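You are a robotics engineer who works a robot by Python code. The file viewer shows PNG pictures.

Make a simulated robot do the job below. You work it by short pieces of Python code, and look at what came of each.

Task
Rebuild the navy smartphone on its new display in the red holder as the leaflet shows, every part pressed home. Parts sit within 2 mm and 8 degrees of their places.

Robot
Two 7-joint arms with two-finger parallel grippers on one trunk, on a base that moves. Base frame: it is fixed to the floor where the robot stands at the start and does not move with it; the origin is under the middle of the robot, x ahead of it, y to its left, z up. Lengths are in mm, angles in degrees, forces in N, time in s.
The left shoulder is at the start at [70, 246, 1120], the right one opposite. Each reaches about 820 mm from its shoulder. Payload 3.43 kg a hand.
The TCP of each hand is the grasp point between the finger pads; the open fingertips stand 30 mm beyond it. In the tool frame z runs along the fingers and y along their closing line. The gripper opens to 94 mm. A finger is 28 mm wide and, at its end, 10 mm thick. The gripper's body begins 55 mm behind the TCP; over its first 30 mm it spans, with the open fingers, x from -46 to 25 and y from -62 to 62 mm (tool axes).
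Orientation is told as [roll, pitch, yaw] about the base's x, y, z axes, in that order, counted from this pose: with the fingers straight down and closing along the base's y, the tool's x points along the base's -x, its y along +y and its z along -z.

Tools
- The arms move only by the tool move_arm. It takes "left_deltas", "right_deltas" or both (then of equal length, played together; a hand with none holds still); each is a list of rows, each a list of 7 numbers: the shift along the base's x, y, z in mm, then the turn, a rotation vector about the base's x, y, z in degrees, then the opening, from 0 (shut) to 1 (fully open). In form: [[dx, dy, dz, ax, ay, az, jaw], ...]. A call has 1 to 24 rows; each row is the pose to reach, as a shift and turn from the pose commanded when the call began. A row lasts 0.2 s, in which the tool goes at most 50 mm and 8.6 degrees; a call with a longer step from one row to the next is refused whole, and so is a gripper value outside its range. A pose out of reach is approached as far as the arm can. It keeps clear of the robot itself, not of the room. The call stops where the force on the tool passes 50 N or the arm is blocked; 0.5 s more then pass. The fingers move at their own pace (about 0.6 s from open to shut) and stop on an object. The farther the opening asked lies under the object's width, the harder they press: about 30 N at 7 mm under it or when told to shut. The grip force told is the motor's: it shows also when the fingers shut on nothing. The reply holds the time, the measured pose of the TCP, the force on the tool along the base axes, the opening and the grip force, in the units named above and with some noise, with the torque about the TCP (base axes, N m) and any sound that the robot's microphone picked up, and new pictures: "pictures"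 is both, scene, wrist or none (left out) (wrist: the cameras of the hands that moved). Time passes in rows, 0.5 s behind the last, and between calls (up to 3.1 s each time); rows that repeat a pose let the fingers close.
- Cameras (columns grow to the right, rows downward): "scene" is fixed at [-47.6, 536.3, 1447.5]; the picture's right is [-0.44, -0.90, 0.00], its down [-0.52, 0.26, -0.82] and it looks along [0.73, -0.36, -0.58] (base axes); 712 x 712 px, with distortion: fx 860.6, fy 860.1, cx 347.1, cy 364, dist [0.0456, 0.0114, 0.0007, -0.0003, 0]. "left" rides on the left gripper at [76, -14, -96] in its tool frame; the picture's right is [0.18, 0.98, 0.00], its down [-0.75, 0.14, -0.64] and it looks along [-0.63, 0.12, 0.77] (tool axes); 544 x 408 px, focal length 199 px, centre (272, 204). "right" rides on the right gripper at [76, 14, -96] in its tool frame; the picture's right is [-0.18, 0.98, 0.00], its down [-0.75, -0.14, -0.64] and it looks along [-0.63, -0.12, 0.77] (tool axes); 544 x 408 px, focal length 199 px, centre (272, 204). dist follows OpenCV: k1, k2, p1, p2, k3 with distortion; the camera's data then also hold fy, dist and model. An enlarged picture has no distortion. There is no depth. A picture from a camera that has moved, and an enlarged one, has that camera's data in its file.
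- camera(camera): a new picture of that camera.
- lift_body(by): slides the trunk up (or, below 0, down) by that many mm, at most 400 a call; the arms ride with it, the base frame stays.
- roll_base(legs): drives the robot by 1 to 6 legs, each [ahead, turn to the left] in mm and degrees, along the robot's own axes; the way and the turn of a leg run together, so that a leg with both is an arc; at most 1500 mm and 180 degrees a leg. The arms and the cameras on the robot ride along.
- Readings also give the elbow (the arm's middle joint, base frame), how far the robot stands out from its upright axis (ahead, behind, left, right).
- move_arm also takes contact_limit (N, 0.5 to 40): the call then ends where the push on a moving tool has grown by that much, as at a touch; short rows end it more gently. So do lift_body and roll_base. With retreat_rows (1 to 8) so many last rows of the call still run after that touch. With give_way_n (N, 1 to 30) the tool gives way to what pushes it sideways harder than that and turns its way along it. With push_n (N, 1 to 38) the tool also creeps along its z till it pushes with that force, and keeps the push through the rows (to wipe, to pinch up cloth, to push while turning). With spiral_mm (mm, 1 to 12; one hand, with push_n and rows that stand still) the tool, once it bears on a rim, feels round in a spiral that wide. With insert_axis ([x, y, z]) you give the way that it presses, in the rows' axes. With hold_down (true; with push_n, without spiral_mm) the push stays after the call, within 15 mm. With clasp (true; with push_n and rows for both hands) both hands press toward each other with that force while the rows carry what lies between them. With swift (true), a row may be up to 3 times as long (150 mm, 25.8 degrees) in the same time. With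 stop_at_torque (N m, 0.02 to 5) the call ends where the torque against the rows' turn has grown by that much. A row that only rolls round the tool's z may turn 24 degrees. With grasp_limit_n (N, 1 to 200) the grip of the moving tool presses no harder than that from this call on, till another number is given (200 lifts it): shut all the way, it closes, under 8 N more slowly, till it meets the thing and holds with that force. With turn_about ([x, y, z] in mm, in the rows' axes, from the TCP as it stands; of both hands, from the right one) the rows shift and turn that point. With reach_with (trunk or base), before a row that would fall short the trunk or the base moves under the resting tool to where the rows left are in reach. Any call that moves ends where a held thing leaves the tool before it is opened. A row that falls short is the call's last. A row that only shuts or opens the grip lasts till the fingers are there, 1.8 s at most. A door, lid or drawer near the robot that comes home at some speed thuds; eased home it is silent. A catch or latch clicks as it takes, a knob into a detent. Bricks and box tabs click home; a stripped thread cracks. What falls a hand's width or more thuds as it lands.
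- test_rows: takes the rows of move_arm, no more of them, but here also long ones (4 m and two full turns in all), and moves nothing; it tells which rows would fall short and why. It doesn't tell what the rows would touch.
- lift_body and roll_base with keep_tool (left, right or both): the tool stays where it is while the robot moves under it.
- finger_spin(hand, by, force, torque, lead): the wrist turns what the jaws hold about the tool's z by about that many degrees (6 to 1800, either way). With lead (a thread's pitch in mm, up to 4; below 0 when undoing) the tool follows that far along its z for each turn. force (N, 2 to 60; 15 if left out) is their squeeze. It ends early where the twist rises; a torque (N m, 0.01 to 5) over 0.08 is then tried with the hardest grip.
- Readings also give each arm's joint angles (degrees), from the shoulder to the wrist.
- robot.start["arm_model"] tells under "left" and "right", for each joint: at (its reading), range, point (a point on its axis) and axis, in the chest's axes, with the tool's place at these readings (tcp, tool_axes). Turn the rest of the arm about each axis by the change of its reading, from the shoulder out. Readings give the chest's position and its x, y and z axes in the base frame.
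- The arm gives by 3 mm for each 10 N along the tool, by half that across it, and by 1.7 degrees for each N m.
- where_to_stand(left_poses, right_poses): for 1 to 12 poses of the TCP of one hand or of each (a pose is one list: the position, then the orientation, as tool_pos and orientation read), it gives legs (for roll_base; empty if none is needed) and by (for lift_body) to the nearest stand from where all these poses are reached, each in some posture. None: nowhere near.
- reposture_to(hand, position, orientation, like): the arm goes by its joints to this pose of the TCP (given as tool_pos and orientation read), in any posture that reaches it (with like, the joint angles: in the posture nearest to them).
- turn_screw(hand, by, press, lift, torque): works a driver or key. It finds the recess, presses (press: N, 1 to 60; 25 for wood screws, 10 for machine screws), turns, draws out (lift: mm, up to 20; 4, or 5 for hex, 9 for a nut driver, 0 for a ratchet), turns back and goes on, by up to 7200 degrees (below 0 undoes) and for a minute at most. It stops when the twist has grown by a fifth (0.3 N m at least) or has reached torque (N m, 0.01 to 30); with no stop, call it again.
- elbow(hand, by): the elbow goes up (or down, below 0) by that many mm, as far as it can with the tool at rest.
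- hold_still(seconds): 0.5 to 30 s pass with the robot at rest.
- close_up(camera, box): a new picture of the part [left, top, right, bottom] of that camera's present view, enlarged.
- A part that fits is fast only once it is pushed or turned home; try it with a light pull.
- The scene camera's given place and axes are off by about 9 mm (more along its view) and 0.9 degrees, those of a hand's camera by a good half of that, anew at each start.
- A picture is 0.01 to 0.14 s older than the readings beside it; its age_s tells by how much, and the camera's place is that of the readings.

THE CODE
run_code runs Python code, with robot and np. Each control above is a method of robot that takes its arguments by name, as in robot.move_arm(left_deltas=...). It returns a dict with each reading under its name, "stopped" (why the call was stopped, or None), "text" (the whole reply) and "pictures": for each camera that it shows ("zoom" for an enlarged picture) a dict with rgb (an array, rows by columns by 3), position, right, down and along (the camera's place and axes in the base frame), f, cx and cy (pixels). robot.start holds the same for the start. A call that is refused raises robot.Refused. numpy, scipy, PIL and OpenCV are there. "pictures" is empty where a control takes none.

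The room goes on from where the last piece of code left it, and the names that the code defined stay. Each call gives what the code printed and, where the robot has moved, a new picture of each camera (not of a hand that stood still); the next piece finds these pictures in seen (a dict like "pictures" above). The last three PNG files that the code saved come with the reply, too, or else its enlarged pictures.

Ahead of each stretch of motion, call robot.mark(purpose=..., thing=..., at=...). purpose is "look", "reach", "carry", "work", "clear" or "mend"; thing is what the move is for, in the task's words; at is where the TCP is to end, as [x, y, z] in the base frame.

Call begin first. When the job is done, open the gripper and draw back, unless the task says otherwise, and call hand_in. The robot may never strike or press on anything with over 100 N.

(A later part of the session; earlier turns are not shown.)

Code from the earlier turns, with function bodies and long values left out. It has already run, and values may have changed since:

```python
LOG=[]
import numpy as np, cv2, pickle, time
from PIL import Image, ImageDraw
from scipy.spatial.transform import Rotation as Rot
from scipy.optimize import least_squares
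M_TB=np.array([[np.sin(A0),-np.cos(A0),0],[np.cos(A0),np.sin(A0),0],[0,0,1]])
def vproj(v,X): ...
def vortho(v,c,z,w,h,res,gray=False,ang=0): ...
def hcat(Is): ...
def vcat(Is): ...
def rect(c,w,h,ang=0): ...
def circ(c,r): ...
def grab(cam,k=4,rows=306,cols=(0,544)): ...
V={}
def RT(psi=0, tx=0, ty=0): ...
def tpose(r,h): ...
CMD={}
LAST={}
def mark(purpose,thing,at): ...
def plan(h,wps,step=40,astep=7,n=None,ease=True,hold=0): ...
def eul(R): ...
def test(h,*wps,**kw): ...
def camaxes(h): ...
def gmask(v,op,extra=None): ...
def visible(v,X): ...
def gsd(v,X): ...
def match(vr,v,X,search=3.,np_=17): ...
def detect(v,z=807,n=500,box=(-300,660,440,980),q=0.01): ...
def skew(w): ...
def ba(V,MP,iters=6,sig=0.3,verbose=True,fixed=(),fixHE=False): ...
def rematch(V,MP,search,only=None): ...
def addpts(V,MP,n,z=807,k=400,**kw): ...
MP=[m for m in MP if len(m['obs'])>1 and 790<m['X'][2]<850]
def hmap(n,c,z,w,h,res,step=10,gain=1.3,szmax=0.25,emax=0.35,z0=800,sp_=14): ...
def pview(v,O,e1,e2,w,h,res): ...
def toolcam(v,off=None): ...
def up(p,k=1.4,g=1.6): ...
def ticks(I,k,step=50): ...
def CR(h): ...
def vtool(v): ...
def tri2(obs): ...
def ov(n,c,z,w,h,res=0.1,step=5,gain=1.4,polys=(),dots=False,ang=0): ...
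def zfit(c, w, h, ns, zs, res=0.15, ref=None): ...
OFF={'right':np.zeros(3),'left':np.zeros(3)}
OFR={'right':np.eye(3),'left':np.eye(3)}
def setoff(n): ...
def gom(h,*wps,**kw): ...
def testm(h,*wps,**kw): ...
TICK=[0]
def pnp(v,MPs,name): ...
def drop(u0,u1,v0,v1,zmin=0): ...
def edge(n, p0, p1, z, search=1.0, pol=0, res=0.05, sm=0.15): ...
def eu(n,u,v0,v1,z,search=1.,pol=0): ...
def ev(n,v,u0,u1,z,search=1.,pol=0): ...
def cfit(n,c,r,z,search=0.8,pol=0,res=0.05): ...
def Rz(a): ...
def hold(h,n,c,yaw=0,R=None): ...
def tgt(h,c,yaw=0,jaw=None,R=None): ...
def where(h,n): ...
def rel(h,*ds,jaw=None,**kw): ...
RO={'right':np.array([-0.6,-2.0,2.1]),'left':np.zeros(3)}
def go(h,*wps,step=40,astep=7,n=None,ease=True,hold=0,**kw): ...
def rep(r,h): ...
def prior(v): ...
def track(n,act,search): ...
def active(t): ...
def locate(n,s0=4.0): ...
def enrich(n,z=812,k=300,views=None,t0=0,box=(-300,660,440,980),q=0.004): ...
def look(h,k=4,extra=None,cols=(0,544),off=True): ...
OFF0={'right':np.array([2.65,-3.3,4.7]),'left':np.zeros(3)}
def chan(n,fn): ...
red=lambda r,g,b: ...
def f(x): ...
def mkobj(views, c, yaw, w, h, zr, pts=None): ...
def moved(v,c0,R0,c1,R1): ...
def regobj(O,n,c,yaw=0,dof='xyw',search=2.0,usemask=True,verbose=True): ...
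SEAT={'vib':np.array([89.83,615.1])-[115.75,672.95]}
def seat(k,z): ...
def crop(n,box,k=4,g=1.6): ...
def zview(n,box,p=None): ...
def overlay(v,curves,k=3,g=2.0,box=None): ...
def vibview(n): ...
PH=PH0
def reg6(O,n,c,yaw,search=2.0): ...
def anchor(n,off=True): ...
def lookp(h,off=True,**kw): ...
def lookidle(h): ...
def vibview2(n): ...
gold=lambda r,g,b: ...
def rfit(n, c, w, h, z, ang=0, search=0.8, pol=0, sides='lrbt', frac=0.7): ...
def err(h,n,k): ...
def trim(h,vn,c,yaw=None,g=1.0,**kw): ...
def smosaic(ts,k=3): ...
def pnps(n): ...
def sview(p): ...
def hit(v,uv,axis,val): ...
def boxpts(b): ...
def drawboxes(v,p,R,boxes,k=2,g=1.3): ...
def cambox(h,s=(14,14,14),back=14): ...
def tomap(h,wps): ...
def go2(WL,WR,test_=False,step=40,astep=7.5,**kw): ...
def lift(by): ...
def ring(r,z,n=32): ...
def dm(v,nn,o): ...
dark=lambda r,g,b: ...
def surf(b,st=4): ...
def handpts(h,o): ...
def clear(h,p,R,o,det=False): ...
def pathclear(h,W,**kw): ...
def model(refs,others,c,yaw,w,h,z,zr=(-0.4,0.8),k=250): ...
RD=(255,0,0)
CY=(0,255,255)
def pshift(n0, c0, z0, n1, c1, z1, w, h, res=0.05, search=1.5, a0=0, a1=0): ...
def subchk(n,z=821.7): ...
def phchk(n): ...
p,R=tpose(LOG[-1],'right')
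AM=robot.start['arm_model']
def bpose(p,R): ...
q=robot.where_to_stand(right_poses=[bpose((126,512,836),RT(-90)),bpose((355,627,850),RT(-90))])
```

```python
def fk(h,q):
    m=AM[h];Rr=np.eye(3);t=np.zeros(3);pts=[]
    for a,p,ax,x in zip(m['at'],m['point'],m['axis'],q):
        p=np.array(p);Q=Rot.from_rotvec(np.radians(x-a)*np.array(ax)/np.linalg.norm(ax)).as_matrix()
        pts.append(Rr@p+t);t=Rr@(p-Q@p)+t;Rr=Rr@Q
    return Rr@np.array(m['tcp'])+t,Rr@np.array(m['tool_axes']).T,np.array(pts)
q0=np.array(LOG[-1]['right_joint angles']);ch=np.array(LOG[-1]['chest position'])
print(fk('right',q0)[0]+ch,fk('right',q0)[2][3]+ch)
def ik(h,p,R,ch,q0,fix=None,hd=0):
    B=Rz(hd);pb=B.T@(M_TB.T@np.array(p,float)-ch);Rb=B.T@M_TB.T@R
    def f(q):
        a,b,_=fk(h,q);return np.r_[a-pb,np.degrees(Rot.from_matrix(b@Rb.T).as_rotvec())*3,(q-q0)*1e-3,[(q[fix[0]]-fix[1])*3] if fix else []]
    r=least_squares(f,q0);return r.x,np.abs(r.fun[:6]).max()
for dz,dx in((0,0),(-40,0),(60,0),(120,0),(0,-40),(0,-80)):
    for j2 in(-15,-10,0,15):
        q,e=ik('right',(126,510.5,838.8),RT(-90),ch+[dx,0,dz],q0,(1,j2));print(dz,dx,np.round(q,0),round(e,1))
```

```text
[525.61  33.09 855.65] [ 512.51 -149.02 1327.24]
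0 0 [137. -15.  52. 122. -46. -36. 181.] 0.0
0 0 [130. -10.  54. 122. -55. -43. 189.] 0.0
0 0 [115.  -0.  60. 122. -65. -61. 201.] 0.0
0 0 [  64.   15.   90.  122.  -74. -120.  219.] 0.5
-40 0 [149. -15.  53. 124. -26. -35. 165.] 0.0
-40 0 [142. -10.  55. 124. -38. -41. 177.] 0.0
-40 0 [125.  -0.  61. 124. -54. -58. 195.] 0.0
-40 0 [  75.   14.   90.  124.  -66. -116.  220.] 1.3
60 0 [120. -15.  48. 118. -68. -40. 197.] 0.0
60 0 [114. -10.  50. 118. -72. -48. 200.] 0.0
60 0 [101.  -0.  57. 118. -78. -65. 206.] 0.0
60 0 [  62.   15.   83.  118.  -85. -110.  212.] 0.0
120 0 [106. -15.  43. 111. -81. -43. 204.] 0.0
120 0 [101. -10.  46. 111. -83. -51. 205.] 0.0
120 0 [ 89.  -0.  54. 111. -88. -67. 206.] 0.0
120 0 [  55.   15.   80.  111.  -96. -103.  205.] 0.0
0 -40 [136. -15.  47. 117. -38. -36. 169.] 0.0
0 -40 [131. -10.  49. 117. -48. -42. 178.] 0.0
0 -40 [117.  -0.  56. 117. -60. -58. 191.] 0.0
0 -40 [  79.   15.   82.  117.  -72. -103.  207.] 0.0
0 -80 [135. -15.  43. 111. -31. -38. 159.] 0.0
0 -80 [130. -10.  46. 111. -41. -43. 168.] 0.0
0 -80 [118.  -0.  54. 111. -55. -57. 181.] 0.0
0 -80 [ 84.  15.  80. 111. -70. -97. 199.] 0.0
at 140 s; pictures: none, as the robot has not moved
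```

```python
def liftk(by,keep):
    r=robot.lift_body(by=by,keep_tool=keep);LOG.append(r)
    for h in CMD:
        if keep not in(h,'both'): CMD[h]['p']=CMD[h]['p']+[0,0,by]
        LAST[h]=r;rep(r,h)
    print(r['chest position'],r['right_joint angles'],r['left_joint angles']);return r
r=liftk(-55,'right')
n=look('right')
testm('right',((128.3,508.5,840.8),RT(-90),22))
testm('right',((128.3,508.5,840.8),RT(-90),22),((140,512,866),RT(-90)),((345,620,872),RT(-90)),((358,623.5,852),RT(-90)))
Image.new('RGB',(8,8)).save('a.png')
```

```text
l t=141.2 pos [-119.58  872.35  942.9 ] cmd [-117.72  874.39  940.36] F [-0.38  0.12  0.1 ] T [ 0.01 -0.    0.  ] open 30.1 grip 0.1
r t=141.2 pos [131.17 508.87 856.1 ] cmd [131.87 510.84 855.6 ] F [0.06 0.19 0.5 ] T [-0.   -0.01 -0.01] open 21.9 grip 0.0
[260.8, 0.1, 1070.0] [146.1, -6.5, 56.9, 125.5, -31.7, -44.0, 171.3] [148.3, 32.1, 6.8, 89.1, -14.2, -74.1, -38.6]
R84 pts 48 res 0.46 TCP [133.17 508.93 857.75] ori [  0.21   0.31 -87.91] OFF [ 1.3  -1.91  2.15]
1 every row is in reach
9 every row is in reach
at 141 s; pictures: scene, left, a.png
```

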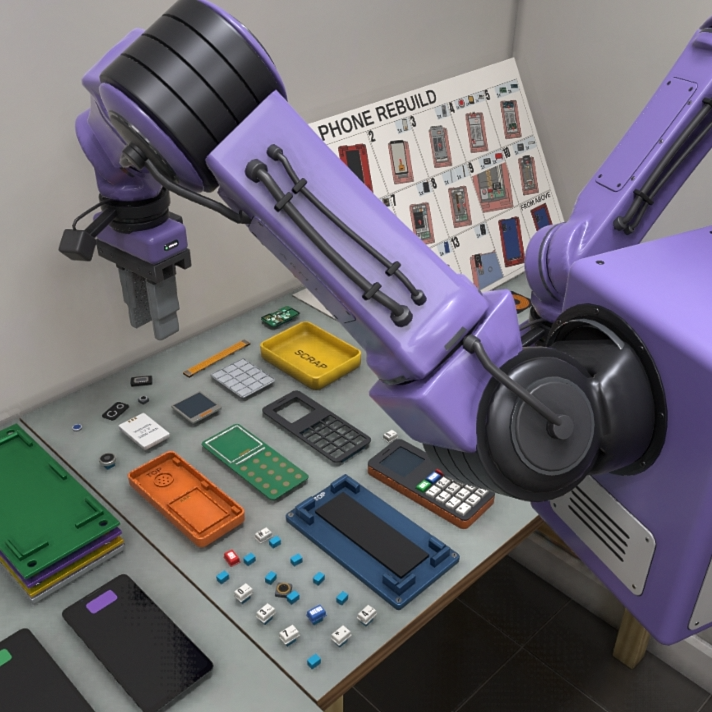

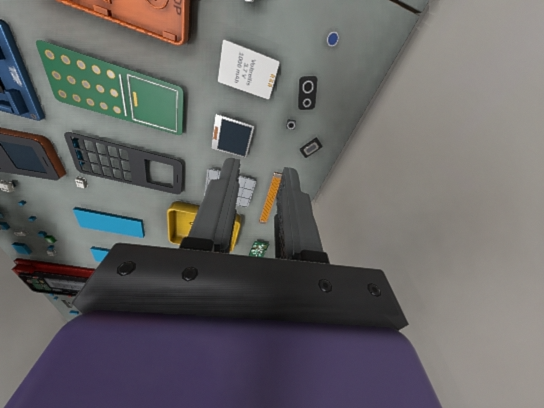

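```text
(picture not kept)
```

```python
MBF=rfit('R84',(110.25,501.75),71.6,30.7,810.2,frac=0.4);print(MBF)
FE=rfit('R84',(119.2,508.4),24.7,14.8,811.0,search=0.5,frac=0.6);print(FE)
r=gom('right',((128.6,508.5,848),RT(-90),22),((128.4,508.5,842.6),RT(-90),21),n=4,hold=1)
n=look('right')
ov(n,(112,503),810.2,84,46,0.06,5,1.3,polys=[(rect((110.25,501.75),71.6,30.7),RD)]).save('a.png')
```

```text
[110.28 501.87  71.71  29.95  -2.2 ]
[119.06 508.43  26.1   15.99   1.07]
r t=142.5 pos [125.31 510.25 840.8 ] cmd [127.1  510.41 840.45] F [ 0.28  0.86 -0.3 ] T [ 0.    0.   -0.05] open 21.0 grip 0.0
R85 pts 35 res 0.49 TCP [128.69 508.85 842.43] ori [ -0.03  -0.08 -89.98] OFF [ 1.59 -1.57  1.98]
at 143 s; pictures: scene, right, a.png
```

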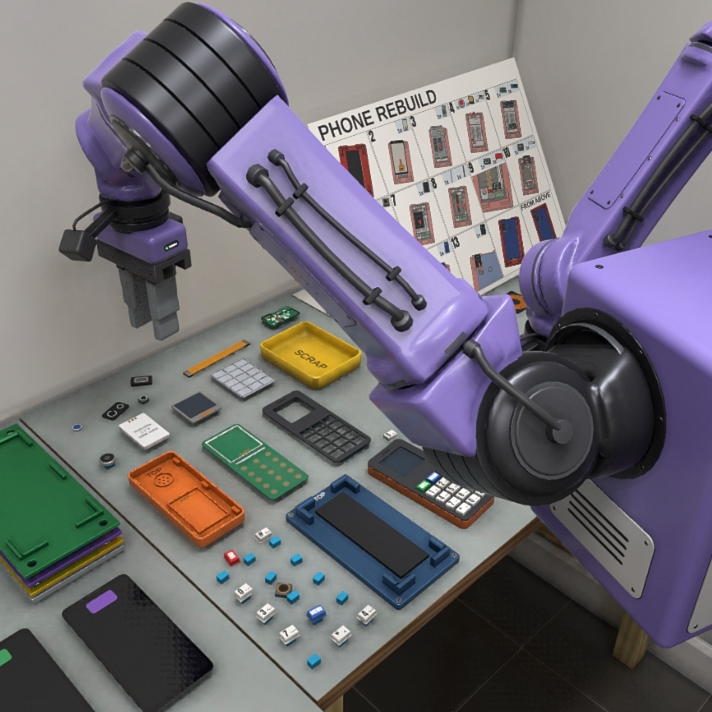

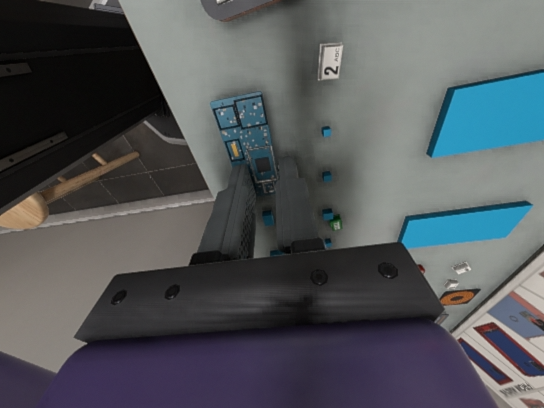

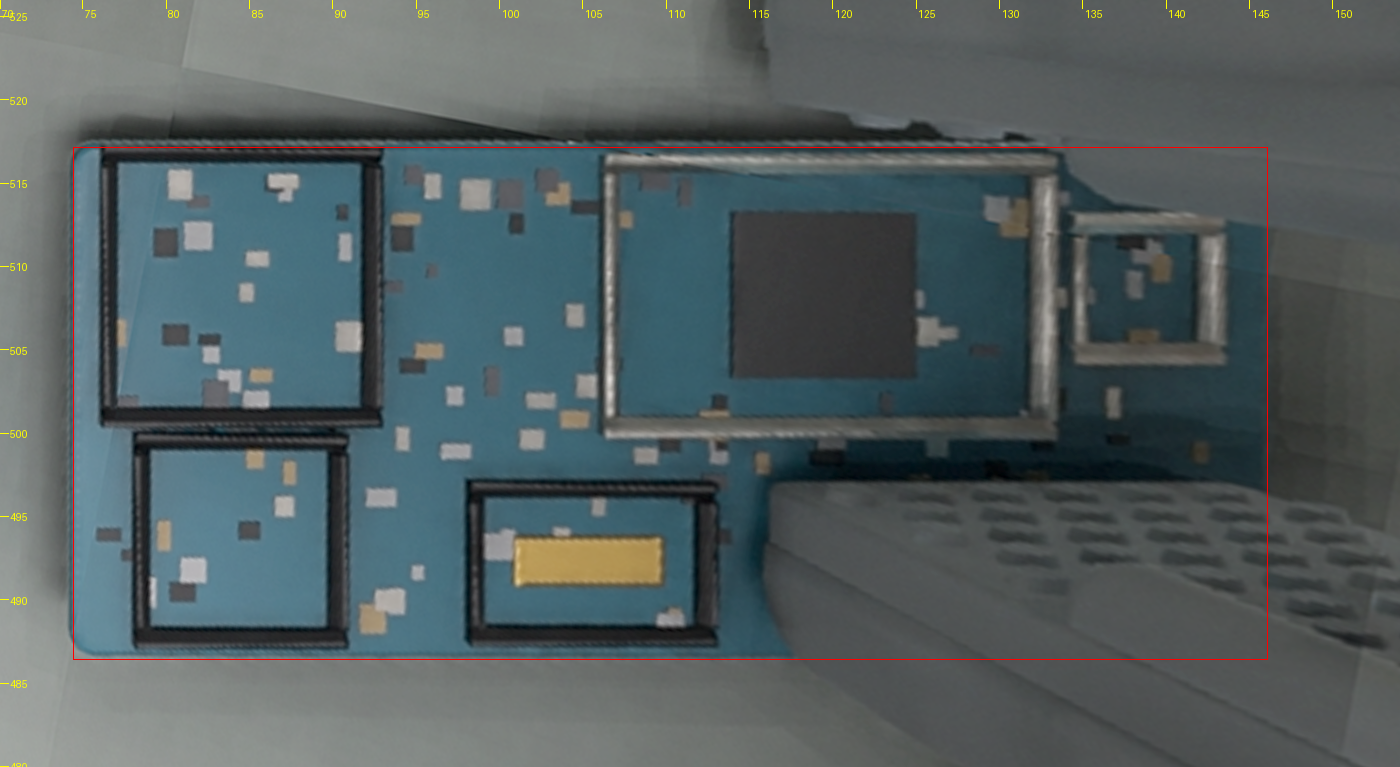

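```python
r=rel('right',(0,-0.3,-2.2),jaw=21,n=2,hold=2)
print(r['right_mean force'])
n=look('right',off=False)
Image.new('RGB',(8,8)).save('a.png')
```

```text
r t=143.4 pos [124.78 509.58 838.5 ] cmd [127.1  510.11 838.25] F [-0.51  1.01  1.4 ] T [ 0.04  0.03 -0.02] open 20.9 grip 0.0
[0.64, 0.28, 1.77]
R86 pts 34 res 0.49 TCP [128.84 508.63 840.55] ori [ -0.09  -0.12 -90.07] OFF [ 1.74 -1.48  2.31]
at 143 s; pictures: scene, a.png
```

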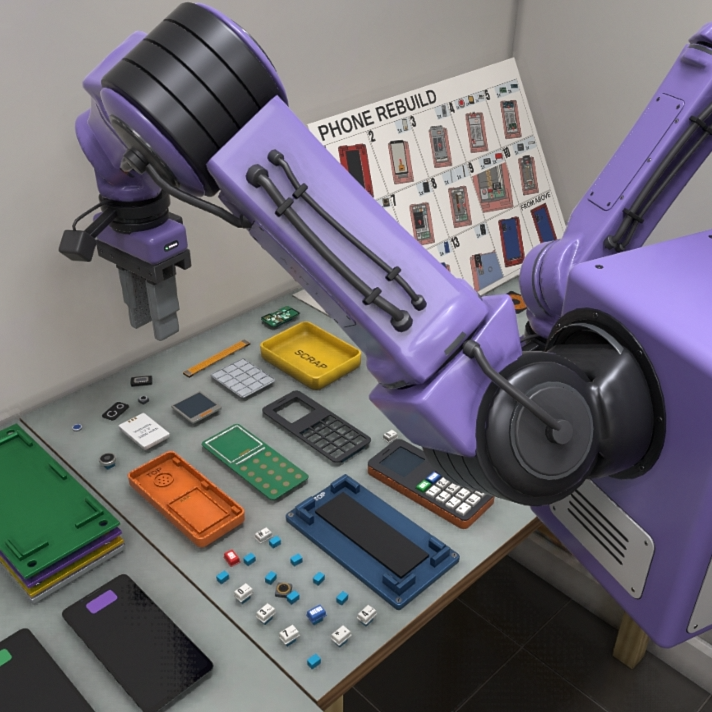

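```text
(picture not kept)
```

```python
r=go('right',(CMD['right']['p']+[0,0,0.35],None,0),n=2,ease=False,grasp_limit_n=11,hold=4)
ng=look('right',off=False)
mark('carry','blue main board',(358,623.5,853.4))
r=rel('right',(0,0,3.5),n=2,hold=1)
n=look('right')
def mbfit(n,c,yaw,z,ref='R84',c0=(110.25,501.8),z0=810.2,Q=((-27.5,8.5,9,9),(-26.5,-8,8,8),(-11,4,9,12),(-5.5,-9.3,11,5),(8.5,7,14,12)),search=1.5):
    A=[];B=[]
    for q in Q:
        X,s=pshift(ref,np.array(c0)+q[:2],z0,n,np.array(c[:2])+Rz(yaw)[:2,:2]@q[:2],z,q[2],q[3],0.06,search,a1=yaw)
        if s>0.6: A.append(q[:2]);B.append(X)
    A=np.array(A);B=np.array(B);a=A-A.mean(0);b=B-B.mean(0)
    th=np.degrees(np.arctan2((a[:,0]*b[:,1]-a[:,1]*b[:,0]).sum(),(a*b).sum()));sc=np.sqrt((b*b).sum()/(a*a).sum())
    cc=B.mean(0)-Rz(th)[:2,:2]@A.mean(0);print(n,'n',len(A),'c',cc,'yaw %.2f scale %.4f'%(th,sc),'res',np.abs(B-cc-A@Rz(th)[:2,:2].T).max().round(2));return np.r_[cc,z],th
dz=vtool(V[n])[0][2]-vtool(V[ng])[0][2]
mbfit('R86',(110.25,501.8),0,810.2);a=mbfit(ng,(110.25,501.8),0,810.2);b=mbfit(n,(110.25,501.8),0,810.2+dz);print(vtool(V[n])[0]-vtool(V[ng])[0])
ov(n,(112,503),810.2+dz,84,46,0.06,5,1.3,polys=[(rect(b[0][:2],71.6,30.7,b[1]),RD)]).save('a.png')
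```

```text
r t=145.2 pos [124.78 509.58 838.6 ] cmd [127.1  510.11 838.6 ] F [0.6  0.23 0.3 ] T [ 0.02 -0.02  0.  ] open 16.1 grip 8.7
R87 pts 37 res 0.60 TCP [128.74 508.62 841.18] ori [  0.03  -0.11 -89.98] OFF [ 1.64 -1.5   2.58]
r t=145.9 pos [125.41 509.27 841.4 ] cmd [127.1  510.11 842.1 ] F [ 0.06 -0.13 -0.2 ] T [ 0.   -0.02 -0.02] open 16.1 grip 9.3
R88 pts 38 res 0.81 TCP [129.46 508.22 840.87] ori [ -1.5    0.48 -90.31] OFF [ 2.36 -1.89 -1.22]
R86 n 5 c [110.24 501.77] yaw -0.05 scale 0.9977 res 0.07
R87 n 5 c [110.28 501.82] yaw 0.06 scale 1.0026 res 0.06
R88 n 5 c [110.35 501.75] yaw -0.06 scale 1.0011 res 0.12
[ 0.71 -0.39 -0.3 ]
at 146 s; pictures: scene, right, a.png
```

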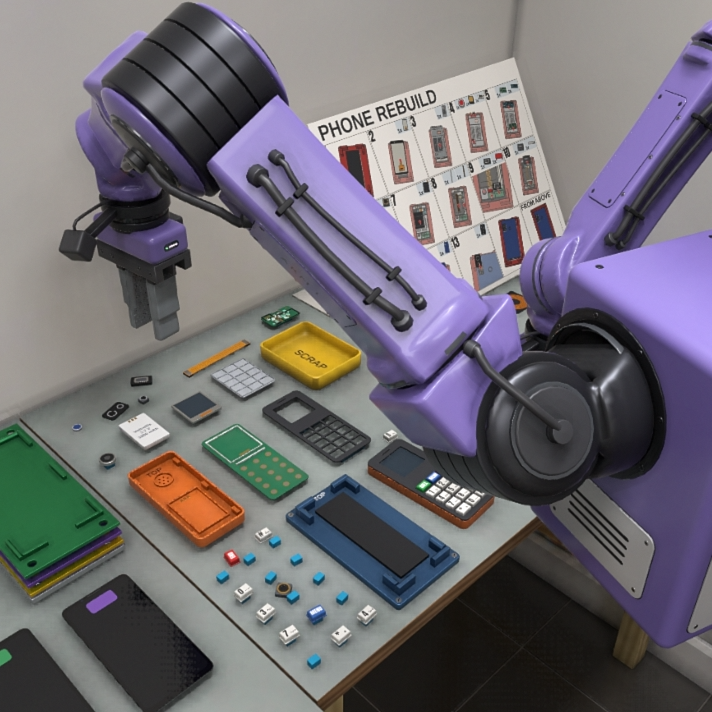

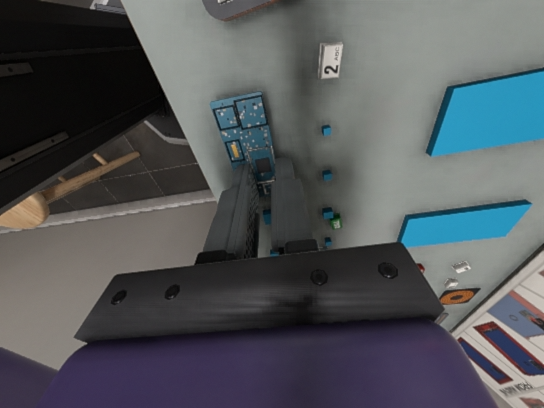

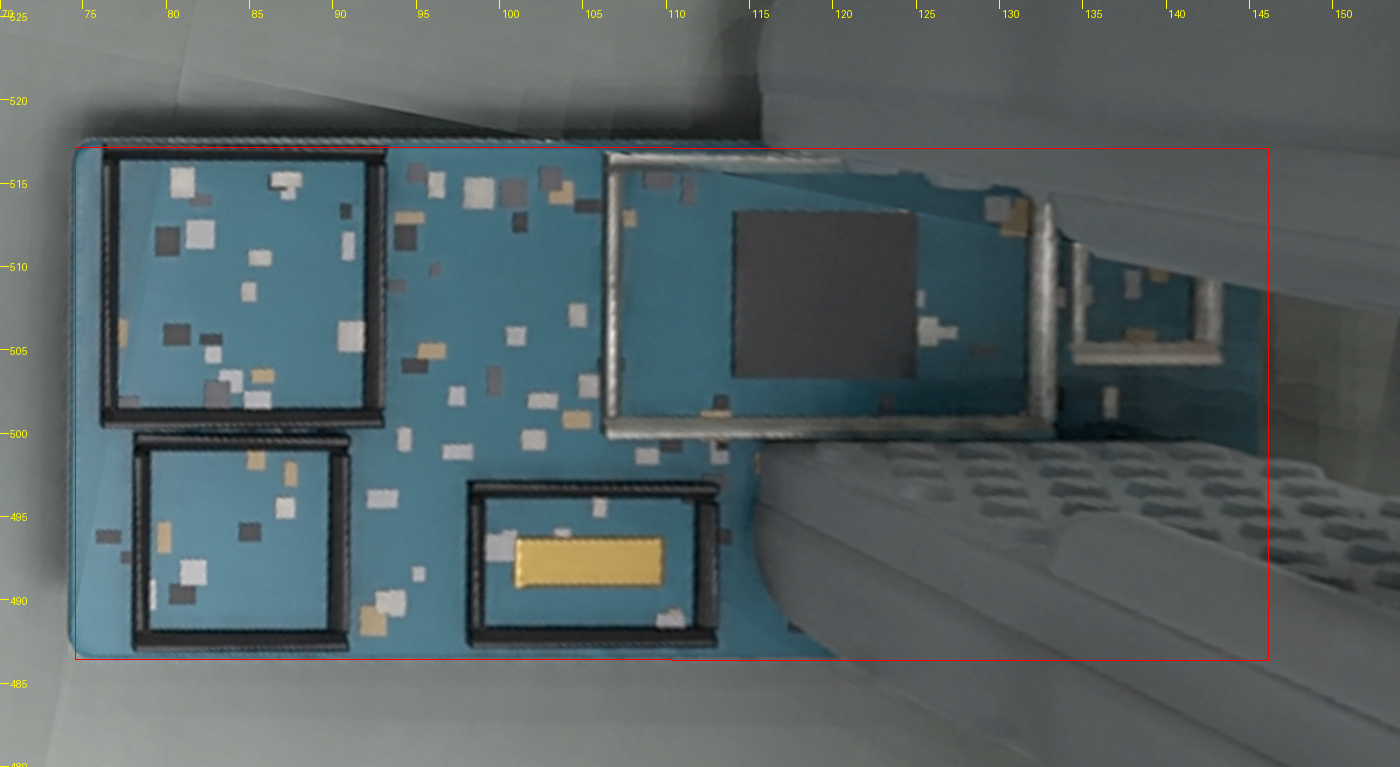

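```python
def inhand(n,ref):
    w=dict(V[n]);w['o']=V[ref]['o'];w['R']=V[ref]['R'];V['_t']=w;return '_t'
mbfit(inhand('R88','R87'),(110.25,501.8),0,810.2)
del V['_t']
drop(74,147,485,518,805)
for m in MP:
    X=m['X']
    if 74<X[0]<147 and 485<X[1]<518 and 't1' in m: m['t1']=min(m['t1'],V['R87']['t'])
print(locate('R88',5.0),vtool(V['R88'])[0],eul(vtool(V['R88'])[1]))
hcat([crop('R87',(190,80,350,200),1.4),crop('R88',(190,80,350,200),1.4)]).save('a.png')
```

```text
_t n 5 c [110.28 501.82] yaw 0.07 scale 1.0026 res 0.06
few points 5
few points 5
(5, 9) [128.71 508.07 845.5 ] [  0.   -0.1 -89.9]
at 146 s; pictures: a.png
```

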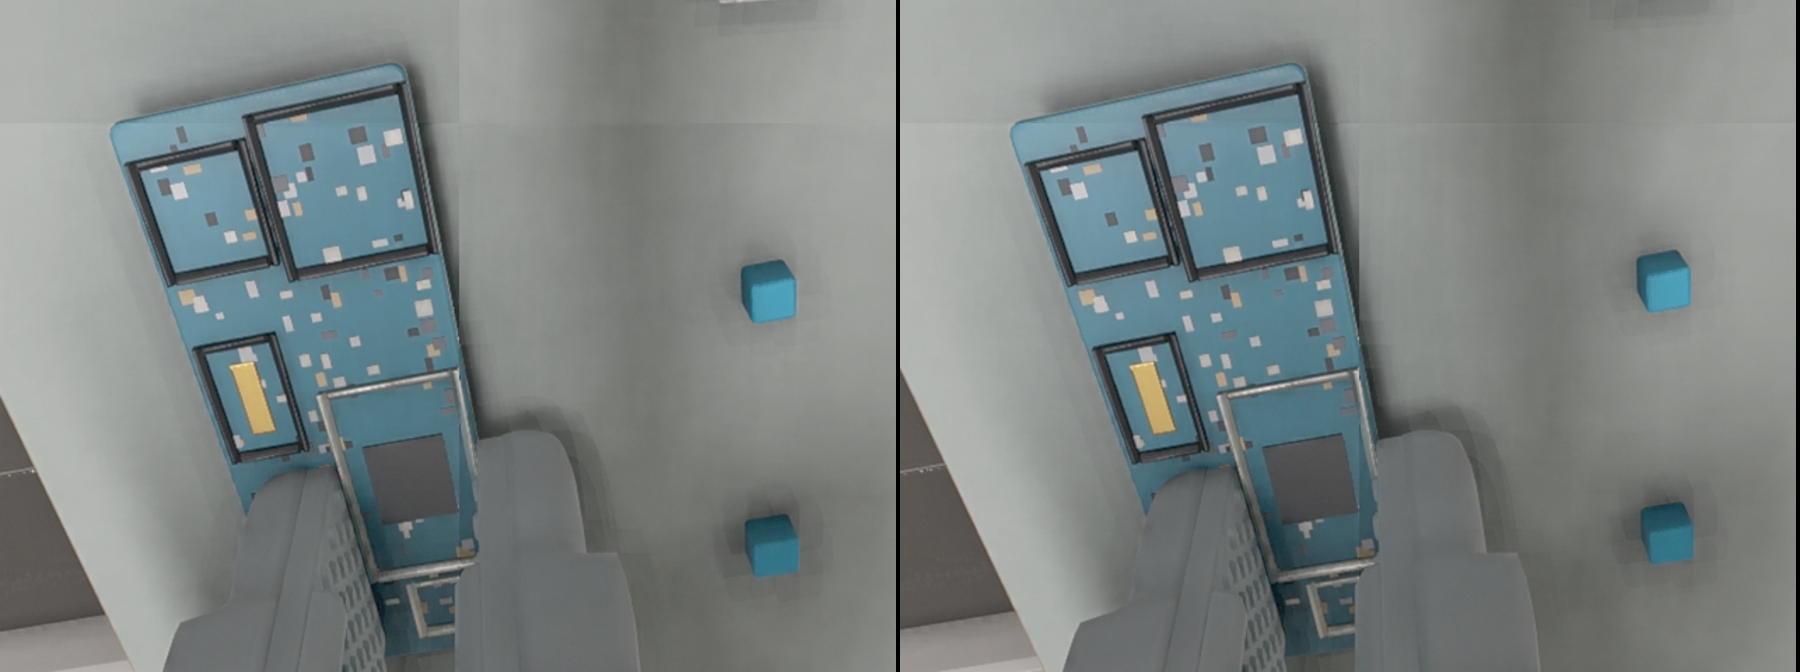

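```python
hold('right','R87',(110.28,501.82,810.5),0.06)
OFF['right']=np.array([1.7,-1.7,2.4]);OFR['right']=vtool(V['R87'])[1]@V['R87']['cmd']['R'].T
SEAT['main']=np.array([-0.05,50.35])
p,R,_=tgt('right',seat('main',834),0.07);print(p,eul(R))
W=[((140,514,864),R),((p[0]-25,p[1]-12,873),R),(p,R)]
testm('right',*W)
```

```text
in hand [18.48 -6.73 30.68]
[358.5  623.65 864.68] [  0.03  -0.11 -89.97]
8 every row is in reach
at 146 s; pictures: scene
```

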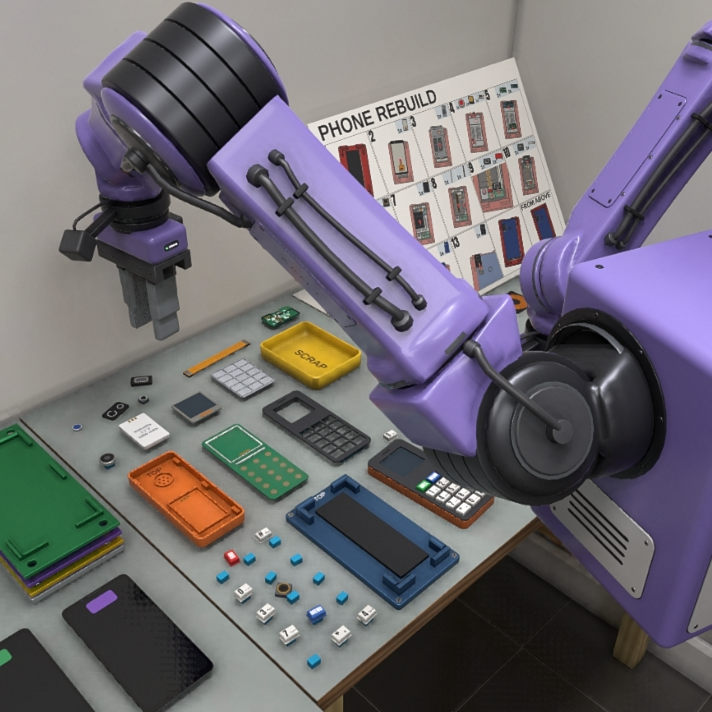

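```python
r=gom('right',*W,step=32,hold=1)
n=lookp('right');print(where('right',n),err('right',n,'main'),r['right_joint angles'])
c,e=where('right',n)
mbfit(inhand(n,'R87'),(110.25,501.8),0,810.2);del V['_t']
A=ov(n,(335,617),c[2],84,62,0.09,5,1.4,polys=[(rect(c[:2],71.6,30.7,e[2]),RD)])
B=ov(n,(335,617),828.05,84,62,0.09,5,1.4,polys=[(rect(PH[0][:2],73.3,159.7),CY),(rect(PH[0][:2],77.4,163.6),CY)])
hcat([A,B]).save('a.png')
```

```text
r t=148.5 pos [355.6  625.84 862.3 ] cmd [356.8  625.35 862.28] F [ 0.39 -1.07  0.1 ] T [0.03 0.   0.05] open 16.1 grip 8.3
R89 pts 99 res 0.19 TCP [358.57 623.11 864.72] ori [ -0.2   -0.06 -89.98] OFF [ 1.77 -2.24  2.45]
  phone pts 180 res 0.23 seen at [ 0.03 -0.62 -0.07  0.01 -0.02 -0.09] TCP [358.45 623.77 864.78] [ -0.21  -0.07 -89.88] OFF [ 1.65 -1.58  2.5 ]
(array([339.87, 616.97, 834.17]), array([0.05, 0.25, 0.16])) [-0.17  0.12 14.42] [142.5, 18.1, 28.0, 114.9, -30.6, -53.2, 134.6]
_t n 5 c [110.27 501.82] yaw 0.07 scale 1.0028 res 0.06
at 149 s; pictures: scene, right, a.png
```

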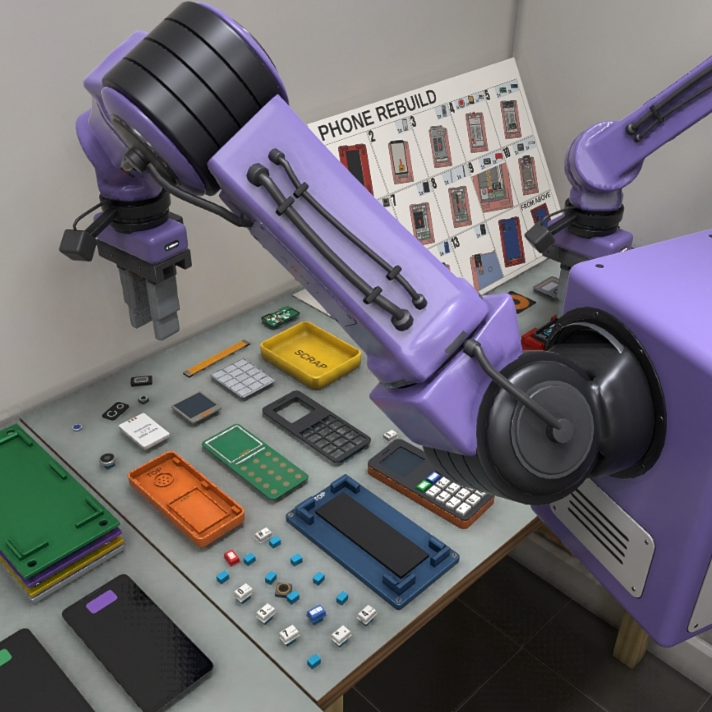

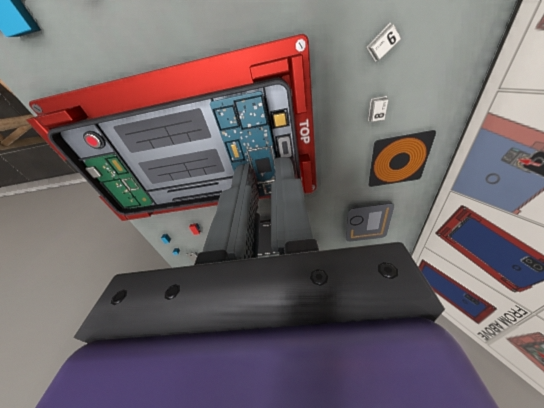

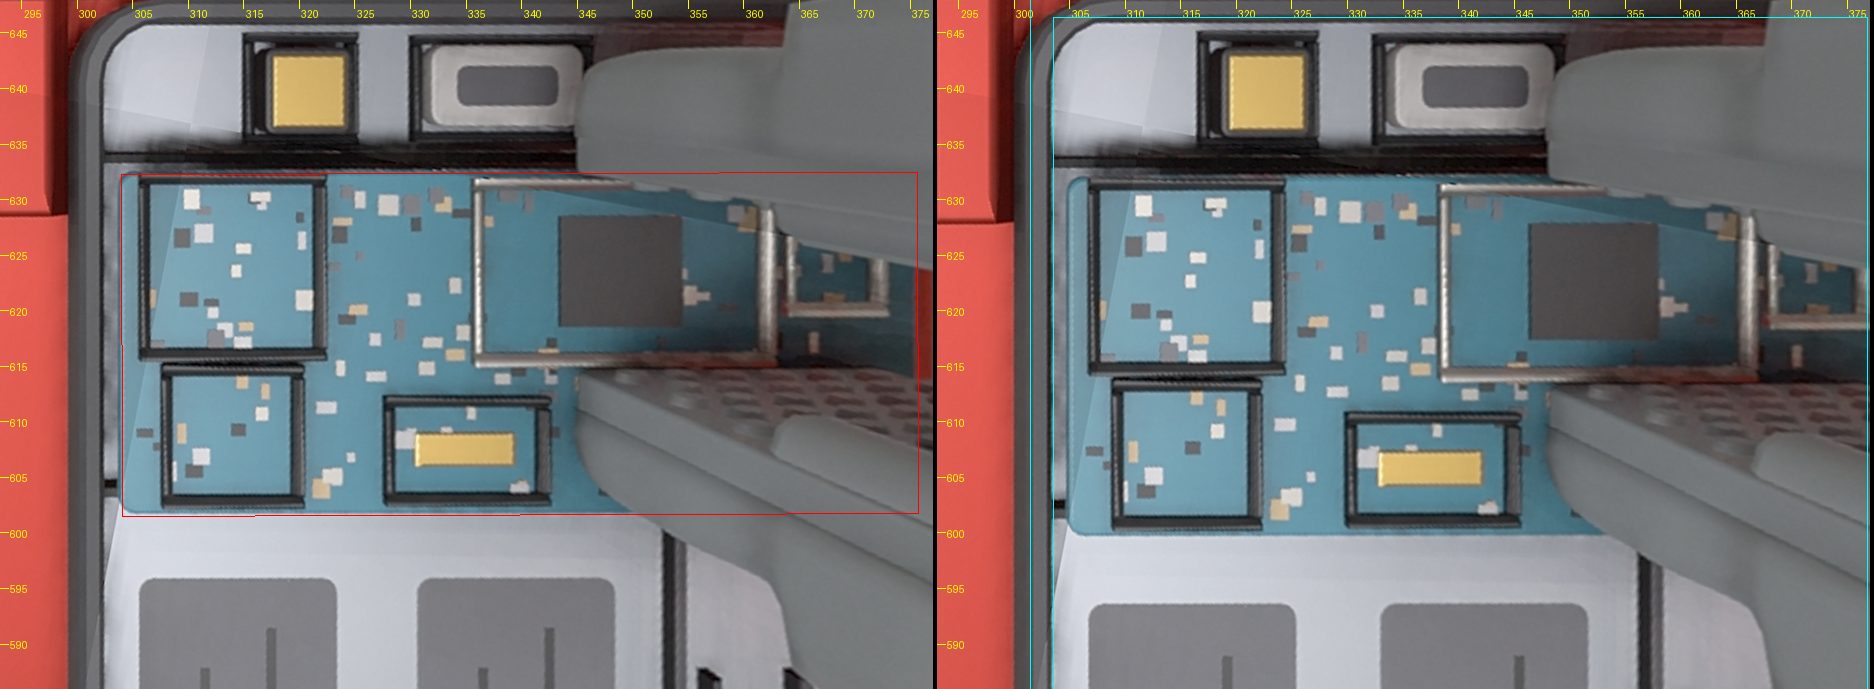

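```python
r=rel('right',(0.1,-0.05,-9.3),n=4,contact_limit=3)
n=lookp('right');print(where('right',n),err('right',n,'main'))
c,e=where('right',n)
A=ov(n,(335,617),c[2],84,52,0.07,5,1.4,polys=[(rect(c[:2],71.6,30.7,e[2]),RD)]).save('a.png')
```

```text
r t=149.7 pos [354.44 624.54 853.8 ] cmd [356.9  625.3  852.98] F [-0.98 -0.42  0.2 ] T [-0.03  0.06 -0.01] open 16.1 grip 9.5
R90 pts 88 res 0.26 TCP [358.01 623.11 855.91] ori [ -0.12  -0.05 -90.01] OFF [ 1.11 -2.19  2.93]
  phone pts 178 res 0.23 seen at [ 0.03 -0.57 -0.02 -0.   -0.02 -0.08] TCP [357.92 623.7  855.93] [ -0.14  -0.05 -89.93] OFF [ 1.02 -1.6   2.95]
(array([339.37, 616.93, 825.31]), array([0.06, 0.18, 0.11])) [-0.67  0.08  5.56]
at 150 s; pictures: scene, right, a.png
```

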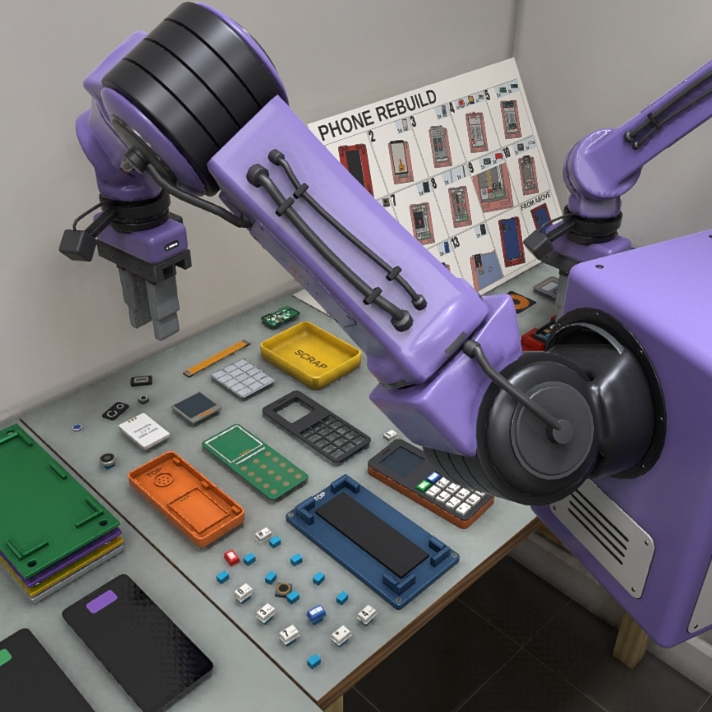

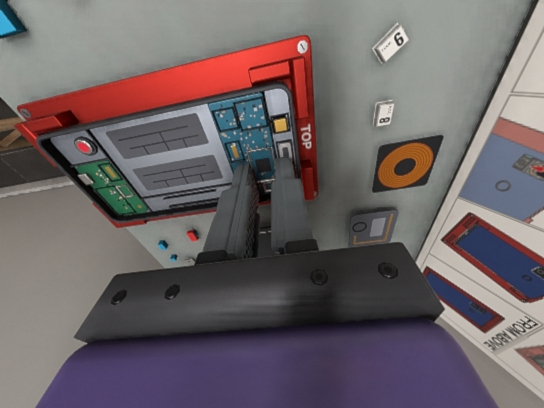

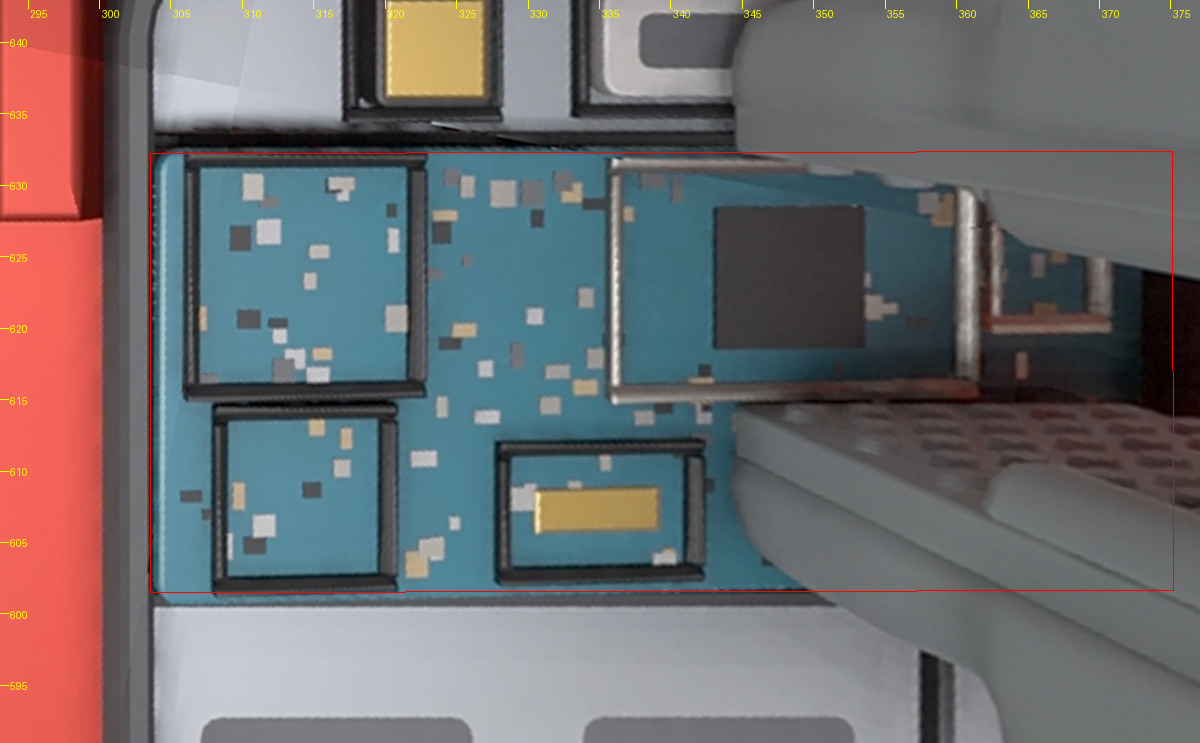

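```python
def pose6(n,x0,ref,c0,Q,search=2.0,res=0.06,yaw0=0,verbose=True):
    # 6-dof pose of a flat textured face; c0: its centre (3) in view ref; Q: patches (du,dv,w,h)
    x=np.array(x0,float);RR=lambda x:Rot.from_euler('xyz',x[3:],degrees=True).as_matrix();v=V[n] if isinstance(n,str) else n;c0=np.array(c0,float)
    for s in(search,0.8,0.5):
        w=moved(v,x[:3],RR(x),c0,Rz(yaw0));A=[];U=[]
        for q in Q:
            P=c0+Rz(yaw0)@[q[0],q[1],q[4] if len(q)>4 else 0];X,sc=pshift(ref,P[:2],P[2],w,P[:2],P[2],q[2],q[3],res,s)
            if sc>0.6: A.append([q[0],q[1],q[4] if len(q)>4 else 0]);U.append(vproj(w,np.r_[X,P[2]])[0])
        if len(A)<3: print('pose6: few',len(A));return x
        A=np.array(A,float);U=np.array(U);xp=x.copy()
        r=least_squares(lambda y:np.r_[(vproj(v,y[:3]+A@RR(y).T)-U).ravel(),(y-xp)*0.05],x,loss='soft_l1',f_scale=0.5);x=r.x
    if verbose: print('pose6',len(A),x,'res %.2f'%np.median(abs(r.fun[:-6])))
    return x
MBQ=[(-28.5,10.5,7,7),(-26,3,8,5),(-29,-10,5,6),(-24,-4,5,6),(-17,-10,5,7),(-14,10,7,8),(-8,11,6,6),(-14,2,7,7),(-7,1,5,8),(-5.3,-9.3,11,5),(5,11,6,5),(14.5,3.5,6,5),(27,8,4,5)]
MBC=(110.25,501.8,810.2)
x=pose6('R89',[339.87,616.97,834.17,0,0.25,0.16],'R84',MBC,MBQ)
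x=pose6('R90',[339.4,616.9,826.7,0,5.5,0.1],'R84',MBC,MBQ)
RRx=lambda x:Rot.from_euler('xyz',x[3:],degrees=True).as_matrix()
print(x[:3]+np.array([[-35.8,-15.35,-1.9],[-35.8,15.35,-1.9],[35.8,-15.35,-1.9],[35.8,15.35,-1.9]])@RRx(x).T)
crop('R90',(190,80,350,200),2.5).save('a.png')
```

```text
pose6 12 [339.69 617.06 834.28   0.08   0.27   0.16] res 0.08
pose6 12 [339.29 617.05 825.85  -0.12   5.3   -0.13] res 0.09
[[303.43 601.78 827.3 ]
 [303.5  632.48 827.23]
 [374.73 601.62 820.69]
 [374.79 632.32 820.62]]
at 150 s; pictures: a.png
```

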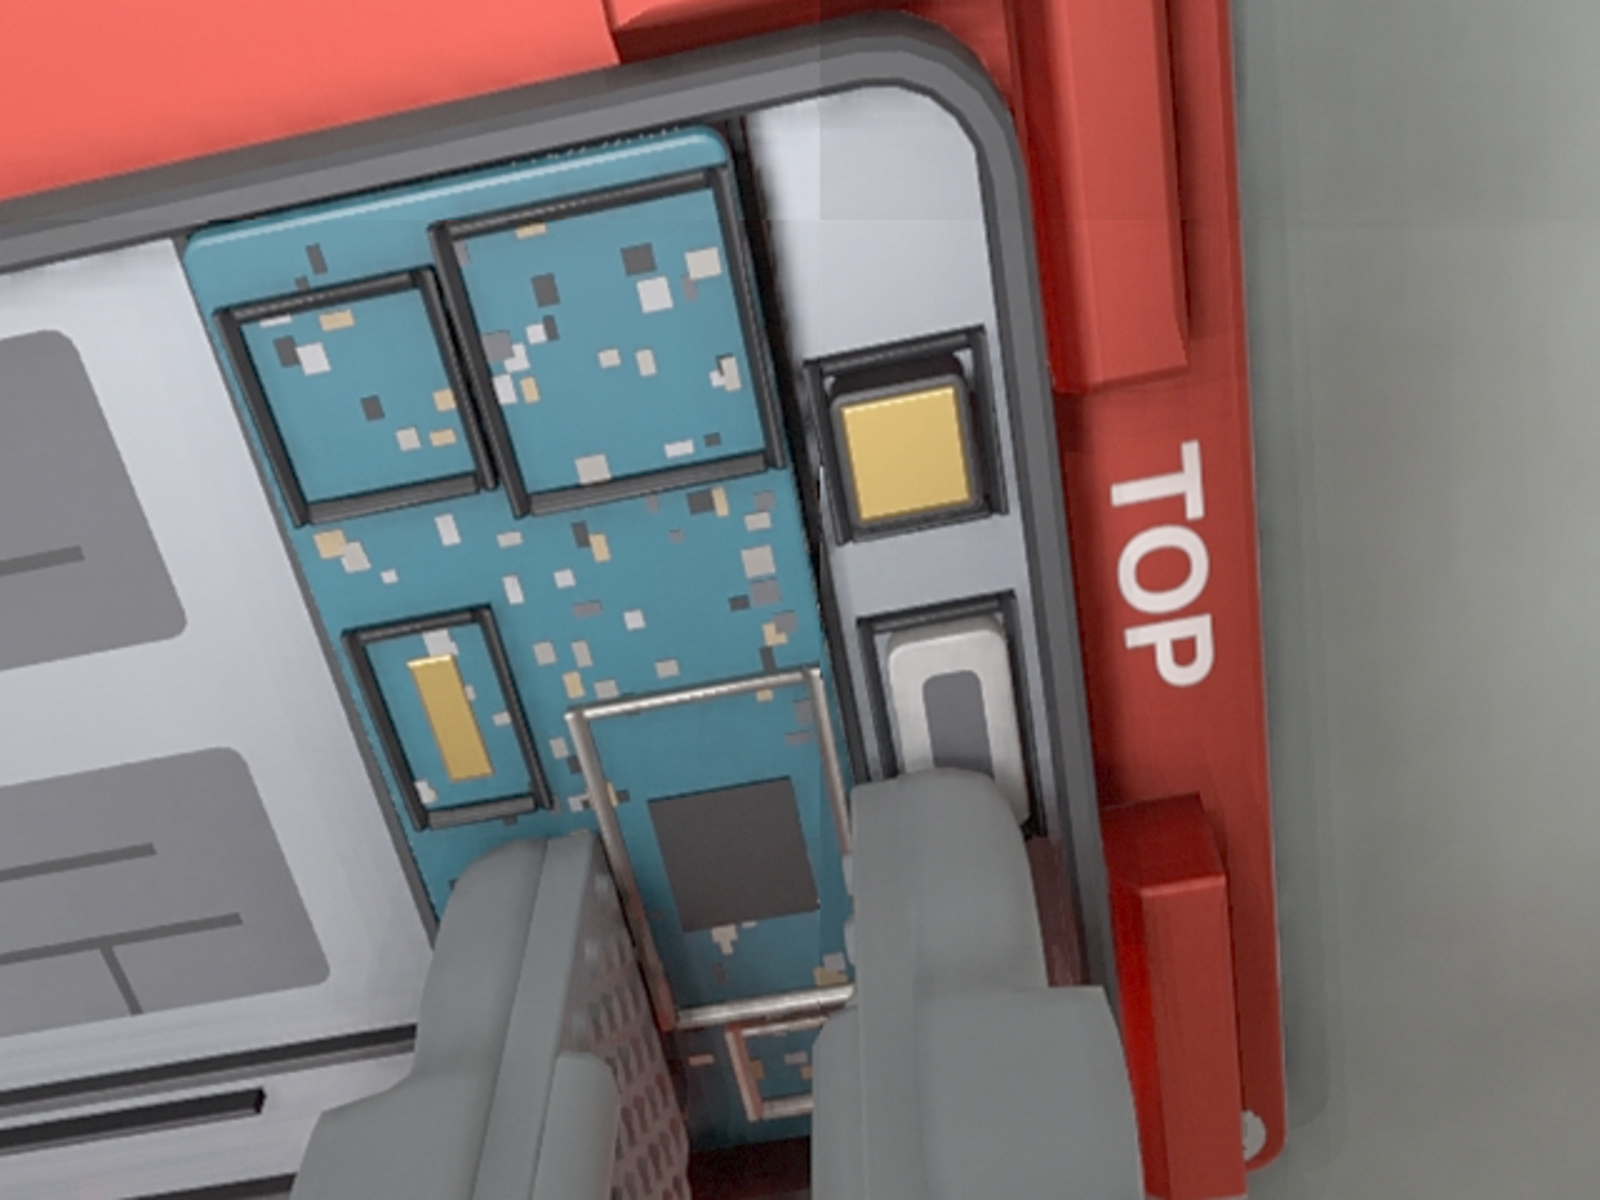

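```python
r=rel('right',(0.8,-0.05,0),n=2,hold=1)
n=lookp('right');print(where('right',n),err('right',n,'main'))
x=pose6(n,x+[0.8,0,0,0,0,0],'R84',MBC,MBQ)
print(x[:3]+np.array([[-35.8,-15.35,-1.9],[-35.8,15.35,-1.9],[35.8,-15.35,-1.9],[35.8,15.35,-1.9]])@RRx(x).T)
crop(n,(190,80,350,200),1.5).save('a.png')
```

```text
r t=150.3 pos [355.74 624.01 853.9 ] cmd [357.7  625.25 852.98] F [-0.1   0.03 -0.4 ] T [-0.01 -0.04  0.  ] open 16.1 grip 9.2
R91 pts 76 res 0.25 TCP [358.74 622.58 855.6 ] ori [ -0.1   -0.07 -90.02] OFF [ 1.04 -2.67  2.62]
  phone pts 176 res 0.23 seen at [-0.01 -0.57  0.06 -0.01 -0.04 -0.08] TCP [358.69 623.17 855.53] [ -0.14  -0.05 -89.94] OFF [ 0.99 -2.08  2.56]
(array([340.14, 616.39, 824.91]), array([0.06, 0.17, 0.11])) [ 0.11 -0.46  5.16]
pose6 12 [340.09 616.5  825.45  -0.08   5.42   0.03] res 0.11
[[304.28 601.13 826.97]
 [304.26 631.83 826.92]
 [375.56 601.16 820.2 ]
 [375.54 631.86 820.16]]
at 150 s; pictures: scene, a.png
```

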